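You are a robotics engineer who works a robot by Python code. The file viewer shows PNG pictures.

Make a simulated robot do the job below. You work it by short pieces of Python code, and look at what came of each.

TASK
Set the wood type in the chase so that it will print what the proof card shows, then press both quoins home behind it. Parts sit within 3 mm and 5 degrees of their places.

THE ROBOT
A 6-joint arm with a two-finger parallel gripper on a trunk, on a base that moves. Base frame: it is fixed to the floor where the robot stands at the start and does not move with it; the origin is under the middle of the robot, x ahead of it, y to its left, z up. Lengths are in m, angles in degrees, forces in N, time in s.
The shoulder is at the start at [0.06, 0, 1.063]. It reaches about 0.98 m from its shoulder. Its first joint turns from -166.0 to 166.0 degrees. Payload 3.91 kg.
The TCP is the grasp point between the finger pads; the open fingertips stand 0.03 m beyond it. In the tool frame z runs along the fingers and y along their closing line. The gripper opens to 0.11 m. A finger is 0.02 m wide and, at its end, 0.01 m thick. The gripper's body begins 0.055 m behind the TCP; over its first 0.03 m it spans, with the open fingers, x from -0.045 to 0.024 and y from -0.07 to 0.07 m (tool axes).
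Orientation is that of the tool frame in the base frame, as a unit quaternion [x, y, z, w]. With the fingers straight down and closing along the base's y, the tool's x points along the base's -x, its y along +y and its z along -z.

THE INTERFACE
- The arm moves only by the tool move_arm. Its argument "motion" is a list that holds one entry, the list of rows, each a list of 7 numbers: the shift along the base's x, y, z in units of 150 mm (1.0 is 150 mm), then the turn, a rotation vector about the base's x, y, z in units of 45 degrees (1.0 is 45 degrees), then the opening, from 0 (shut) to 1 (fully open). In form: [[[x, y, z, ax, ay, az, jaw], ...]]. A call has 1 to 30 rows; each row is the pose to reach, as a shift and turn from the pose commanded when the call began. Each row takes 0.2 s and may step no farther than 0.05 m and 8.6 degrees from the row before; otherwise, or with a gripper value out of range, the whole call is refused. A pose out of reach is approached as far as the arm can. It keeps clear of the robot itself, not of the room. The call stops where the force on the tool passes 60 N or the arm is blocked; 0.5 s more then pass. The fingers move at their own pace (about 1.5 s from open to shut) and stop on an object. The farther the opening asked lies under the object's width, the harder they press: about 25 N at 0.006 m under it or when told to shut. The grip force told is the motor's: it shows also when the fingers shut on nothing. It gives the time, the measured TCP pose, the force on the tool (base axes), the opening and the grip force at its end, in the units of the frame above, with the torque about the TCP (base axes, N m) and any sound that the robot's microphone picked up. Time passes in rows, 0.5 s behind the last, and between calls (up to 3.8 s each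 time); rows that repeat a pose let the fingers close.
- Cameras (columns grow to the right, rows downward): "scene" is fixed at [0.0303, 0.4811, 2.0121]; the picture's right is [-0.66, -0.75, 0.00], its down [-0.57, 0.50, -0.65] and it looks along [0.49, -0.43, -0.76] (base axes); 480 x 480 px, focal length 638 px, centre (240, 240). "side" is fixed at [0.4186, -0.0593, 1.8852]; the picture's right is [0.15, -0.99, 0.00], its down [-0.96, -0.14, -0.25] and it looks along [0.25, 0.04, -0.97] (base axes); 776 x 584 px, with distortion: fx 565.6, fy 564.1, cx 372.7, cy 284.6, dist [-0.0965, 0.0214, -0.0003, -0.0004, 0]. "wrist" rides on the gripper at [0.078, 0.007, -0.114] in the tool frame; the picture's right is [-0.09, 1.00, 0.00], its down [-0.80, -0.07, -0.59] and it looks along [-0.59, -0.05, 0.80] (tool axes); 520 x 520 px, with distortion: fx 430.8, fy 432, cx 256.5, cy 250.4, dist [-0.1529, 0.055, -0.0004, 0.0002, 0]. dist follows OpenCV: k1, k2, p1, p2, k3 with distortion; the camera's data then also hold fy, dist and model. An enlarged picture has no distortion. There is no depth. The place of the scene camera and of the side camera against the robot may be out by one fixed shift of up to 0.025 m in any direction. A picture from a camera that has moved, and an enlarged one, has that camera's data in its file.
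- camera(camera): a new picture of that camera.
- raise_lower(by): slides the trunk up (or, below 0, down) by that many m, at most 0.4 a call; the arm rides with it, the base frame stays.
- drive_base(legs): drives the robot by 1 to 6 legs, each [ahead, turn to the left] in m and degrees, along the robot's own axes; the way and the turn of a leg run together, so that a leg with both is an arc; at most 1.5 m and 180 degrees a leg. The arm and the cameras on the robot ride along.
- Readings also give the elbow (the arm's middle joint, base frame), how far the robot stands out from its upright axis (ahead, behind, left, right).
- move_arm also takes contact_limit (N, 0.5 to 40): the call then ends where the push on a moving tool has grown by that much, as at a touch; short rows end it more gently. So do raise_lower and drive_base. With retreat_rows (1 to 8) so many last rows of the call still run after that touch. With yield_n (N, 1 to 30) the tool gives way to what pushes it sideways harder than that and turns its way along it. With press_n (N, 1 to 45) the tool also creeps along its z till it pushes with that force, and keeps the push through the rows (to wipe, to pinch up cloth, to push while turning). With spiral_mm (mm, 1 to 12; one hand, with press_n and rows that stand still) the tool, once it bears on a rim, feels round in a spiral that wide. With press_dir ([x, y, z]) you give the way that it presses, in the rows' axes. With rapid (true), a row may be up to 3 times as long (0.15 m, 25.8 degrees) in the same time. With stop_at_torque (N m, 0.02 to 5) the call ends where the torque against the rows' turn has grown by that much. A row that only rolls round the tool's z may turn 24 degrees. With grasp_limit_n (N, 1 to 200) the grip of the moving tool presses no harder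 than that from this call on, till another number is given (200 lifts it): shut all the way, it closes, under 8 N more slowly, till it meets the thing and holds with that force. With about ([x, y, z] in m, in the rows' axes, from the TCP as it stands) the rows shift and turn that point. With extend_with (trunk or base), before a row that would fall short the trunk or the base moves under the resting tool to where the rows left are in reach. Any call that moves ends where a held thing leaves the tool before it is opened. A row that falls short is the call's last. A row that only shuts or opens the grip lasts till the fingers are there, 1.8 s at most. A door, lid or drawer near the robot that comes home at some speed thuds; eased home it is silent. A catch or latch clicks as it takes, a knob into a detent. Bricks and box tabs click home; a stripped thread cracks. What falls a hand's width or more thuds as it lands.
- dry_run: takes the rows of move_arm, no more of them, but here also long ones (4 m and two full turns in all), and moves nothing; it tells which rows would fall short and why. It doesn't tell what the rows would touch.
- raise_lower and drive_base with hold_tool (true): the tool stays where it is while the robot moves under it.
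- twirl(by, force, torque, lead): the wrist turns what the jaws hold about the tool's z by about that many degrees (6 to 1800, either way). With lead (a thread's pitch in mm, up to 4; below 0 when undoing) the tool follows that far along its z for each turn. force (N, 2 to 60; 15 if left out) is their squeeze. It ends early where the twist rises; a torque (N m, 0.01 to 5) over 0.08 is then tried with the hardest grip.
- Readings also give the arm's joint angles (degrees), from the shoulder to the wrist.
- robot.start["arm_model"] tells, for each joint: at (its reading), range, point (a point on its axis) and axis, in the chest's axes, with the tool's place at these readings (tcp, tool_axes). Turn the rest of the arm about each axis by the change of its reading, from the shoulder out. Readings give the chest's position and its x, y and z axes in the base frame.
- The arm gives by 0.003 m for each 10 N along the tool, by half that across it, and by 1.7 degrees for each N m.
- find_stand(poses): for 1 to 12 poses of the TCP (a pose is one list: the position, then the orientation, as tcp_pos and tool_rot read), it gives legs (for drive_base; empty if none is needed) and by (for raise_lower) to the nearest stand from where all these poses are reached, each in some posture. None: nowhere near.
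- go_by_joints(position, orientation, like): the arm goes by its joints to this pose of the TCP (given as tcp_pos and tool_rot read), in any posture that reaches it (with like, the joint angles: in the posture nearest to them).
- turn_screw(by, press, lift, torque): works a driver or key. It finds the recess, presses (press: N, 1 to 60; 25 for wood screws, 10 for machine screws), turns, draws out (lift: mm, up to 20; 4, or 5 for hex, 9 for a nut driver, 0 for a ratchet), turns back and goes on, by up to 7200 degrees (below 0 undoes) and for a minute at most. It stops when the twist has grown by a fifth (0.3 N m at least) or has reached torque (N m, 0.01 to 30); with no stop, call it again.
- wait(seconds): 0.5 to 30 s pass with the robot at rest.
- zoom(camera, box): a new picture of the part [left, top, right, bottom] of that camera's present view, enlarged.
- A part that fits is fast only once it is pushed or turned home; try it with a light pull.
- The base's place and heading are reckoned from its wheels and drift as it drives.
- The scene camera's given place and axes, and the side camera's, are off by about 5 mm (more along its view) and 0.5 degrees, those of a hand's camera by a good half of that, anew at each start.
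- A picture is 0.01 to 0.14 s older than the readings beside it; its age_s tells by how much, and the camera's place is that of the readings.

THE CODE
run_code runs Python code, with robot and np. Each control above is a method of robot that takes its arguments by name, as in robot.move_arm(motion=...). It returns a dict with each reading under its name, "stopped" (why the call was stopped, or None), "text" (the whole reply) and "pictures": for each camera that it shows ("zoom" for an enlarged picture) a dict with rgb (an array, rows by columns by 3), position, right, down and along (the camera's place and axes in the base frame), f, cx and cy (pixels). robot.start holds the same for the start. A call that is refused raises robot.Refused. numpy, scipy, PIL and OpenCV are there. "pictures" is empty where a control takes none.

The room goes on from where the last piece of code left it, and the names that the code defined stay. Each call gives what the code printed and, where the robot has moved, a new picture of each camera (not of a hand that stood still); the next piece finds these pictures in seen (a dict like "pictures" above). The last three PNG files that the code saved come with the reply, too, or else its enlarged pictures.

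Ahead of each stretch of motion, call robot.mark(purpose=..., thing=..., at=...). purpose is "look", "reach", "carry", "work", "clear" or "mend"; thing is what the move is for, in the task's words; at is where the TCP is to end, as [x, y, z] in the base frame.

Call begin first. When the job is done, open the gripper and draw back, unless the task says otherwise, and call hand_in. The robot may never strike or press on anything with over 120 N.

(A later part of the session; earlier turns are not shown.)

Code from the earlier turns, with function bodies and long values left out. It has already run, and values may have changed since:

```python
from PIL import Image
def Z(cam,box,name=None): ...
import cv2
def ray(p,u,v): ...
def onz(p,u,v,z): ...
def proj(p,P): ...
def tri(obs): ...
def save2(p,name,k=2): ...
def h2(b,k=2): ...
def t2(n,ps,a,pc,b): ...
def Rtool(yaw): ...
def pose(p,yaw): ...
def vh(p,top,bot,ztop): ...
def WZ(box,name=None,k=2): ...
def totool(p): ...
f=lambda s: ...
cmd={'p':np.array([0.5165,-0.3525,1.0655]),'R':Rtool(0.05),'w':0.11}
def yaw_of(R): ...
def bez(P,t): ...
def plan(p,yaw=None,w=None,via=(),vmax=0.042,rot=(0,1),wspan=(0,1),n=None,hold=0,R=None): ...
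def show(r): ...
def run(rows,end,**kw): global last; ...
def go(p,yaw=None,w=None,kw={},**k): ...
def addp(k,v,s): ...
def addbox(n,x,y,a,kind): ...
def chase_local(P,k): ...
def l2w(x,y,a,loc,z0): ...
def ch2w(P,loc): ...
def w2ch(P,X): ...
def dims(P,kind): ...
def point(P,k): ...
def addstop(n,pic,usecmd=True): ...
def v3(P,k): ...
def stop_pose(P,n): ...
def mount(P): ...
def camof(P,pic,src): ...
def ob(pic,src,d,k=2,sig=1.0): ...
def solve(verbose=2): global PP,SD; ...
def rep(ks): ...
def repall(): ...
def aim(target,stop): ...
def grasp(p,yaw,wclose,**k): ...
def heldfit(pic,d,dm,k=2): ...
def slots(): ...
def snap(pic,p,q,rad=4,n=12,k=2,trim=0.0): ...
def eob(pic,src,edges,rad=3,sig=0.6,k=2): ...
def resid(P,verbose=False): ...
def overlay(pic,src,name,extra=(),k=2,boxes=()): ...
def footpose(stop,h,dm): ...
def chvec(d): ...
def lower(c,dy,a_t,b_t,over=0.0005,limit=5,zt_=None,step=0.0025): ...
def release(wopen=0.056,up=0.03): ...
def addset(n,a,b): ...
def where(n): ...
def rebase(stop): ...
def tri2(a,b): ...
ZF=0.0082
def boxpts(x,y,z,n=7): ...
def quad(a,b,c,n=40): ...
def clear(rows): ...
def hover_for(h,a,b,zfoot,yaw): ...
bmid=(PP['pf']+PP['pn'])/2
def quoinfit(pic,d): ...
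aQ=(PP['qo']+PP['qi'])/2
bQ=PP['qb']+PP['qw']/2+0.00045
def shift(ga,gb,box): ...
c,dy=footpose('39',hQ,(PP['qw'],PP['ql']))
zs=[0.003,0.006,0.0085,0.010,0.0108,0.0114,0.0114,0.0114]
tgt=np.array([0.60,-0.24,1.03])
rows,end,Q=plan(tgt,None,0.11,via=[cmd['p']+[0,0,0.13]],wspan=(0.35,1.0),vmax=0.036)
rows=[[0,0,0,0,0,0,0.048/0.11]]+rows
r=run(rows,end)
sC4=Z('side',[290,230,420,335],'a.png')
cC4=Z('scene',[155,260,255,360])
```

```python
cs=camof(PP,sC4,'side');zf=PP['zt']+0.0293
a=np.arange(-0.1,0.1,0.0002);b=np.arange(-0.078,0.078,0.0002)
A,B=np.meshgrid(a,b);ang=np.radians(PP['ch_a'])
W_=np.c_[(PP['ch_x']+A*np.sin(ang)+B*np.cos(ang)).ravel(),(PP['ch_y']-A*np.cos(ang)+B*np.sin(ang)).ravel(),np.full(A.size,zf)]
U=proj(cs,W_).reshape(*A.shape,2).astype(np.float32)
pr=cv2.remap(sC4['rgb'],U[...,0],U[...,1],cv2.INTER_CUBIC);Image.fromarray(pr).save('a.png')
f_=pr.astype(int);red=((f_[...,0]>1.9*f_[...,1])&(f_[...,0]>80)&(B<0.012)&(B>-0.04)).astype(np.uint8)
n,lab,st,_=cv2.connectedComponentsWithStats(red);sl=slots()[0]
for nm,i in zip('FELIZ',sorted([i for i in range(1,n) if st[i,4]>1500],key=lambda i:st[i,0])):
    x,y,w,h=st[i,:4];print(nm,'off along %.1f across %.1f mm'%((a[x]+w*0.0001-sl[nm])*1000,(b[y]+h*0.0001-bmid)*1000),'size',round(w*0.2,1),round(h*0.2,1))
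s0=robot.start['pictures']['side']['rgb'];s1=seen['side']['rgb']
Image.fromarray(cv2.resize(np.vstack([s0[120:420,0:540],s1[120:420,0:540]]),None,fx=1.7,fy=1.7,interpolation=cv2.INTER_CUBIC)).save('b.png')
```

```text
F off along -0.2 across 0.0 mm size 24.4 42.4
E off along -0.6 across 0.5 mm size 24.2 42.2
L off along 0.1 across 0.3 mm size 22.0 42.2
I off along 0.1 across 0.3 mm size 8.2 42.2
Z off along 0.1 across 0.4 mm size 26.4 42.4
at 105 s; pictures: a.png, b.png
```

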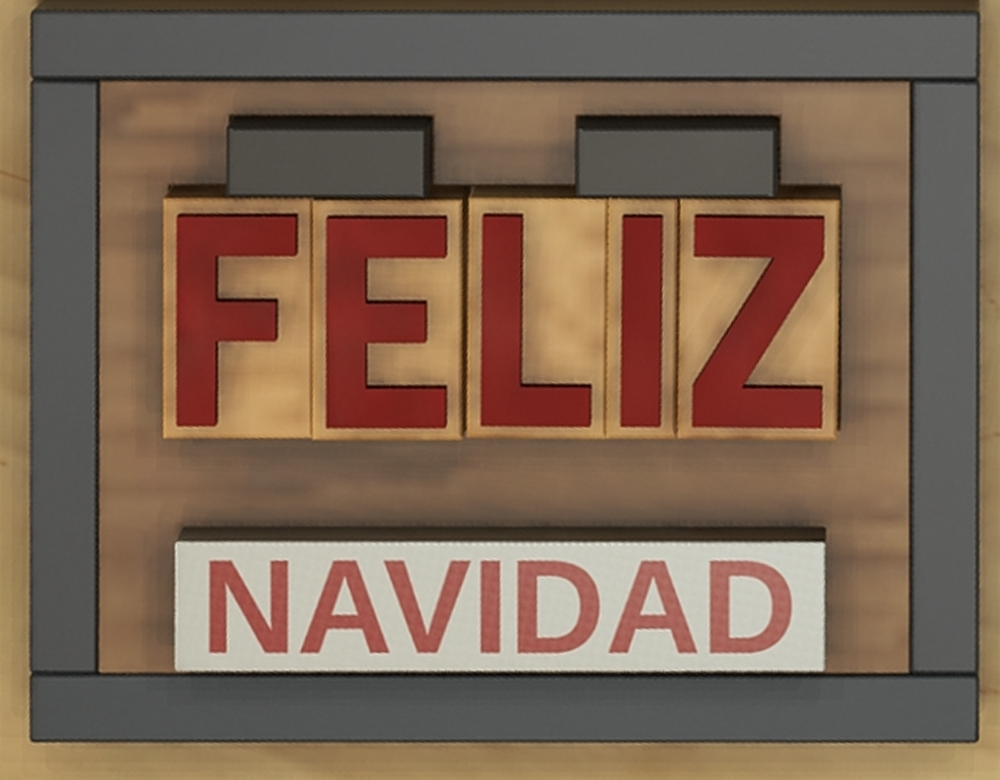

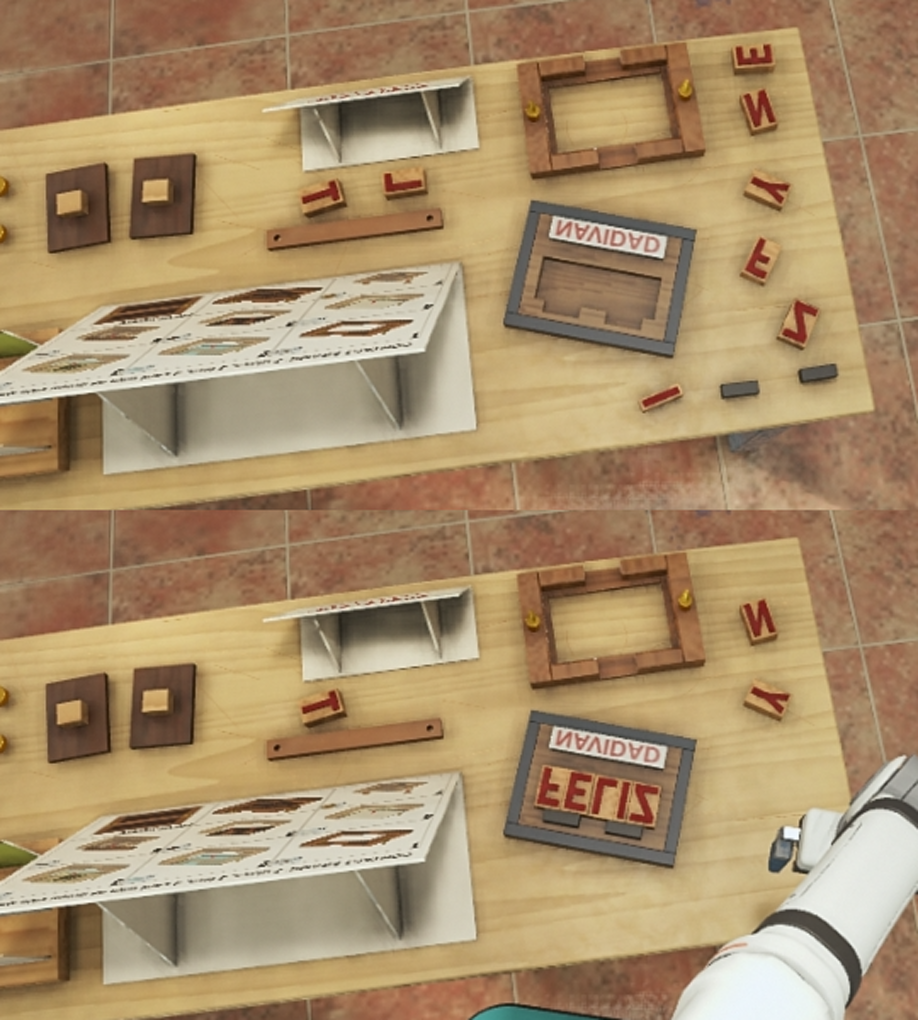

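Request:
hand_in()

```text
Handed in.
```

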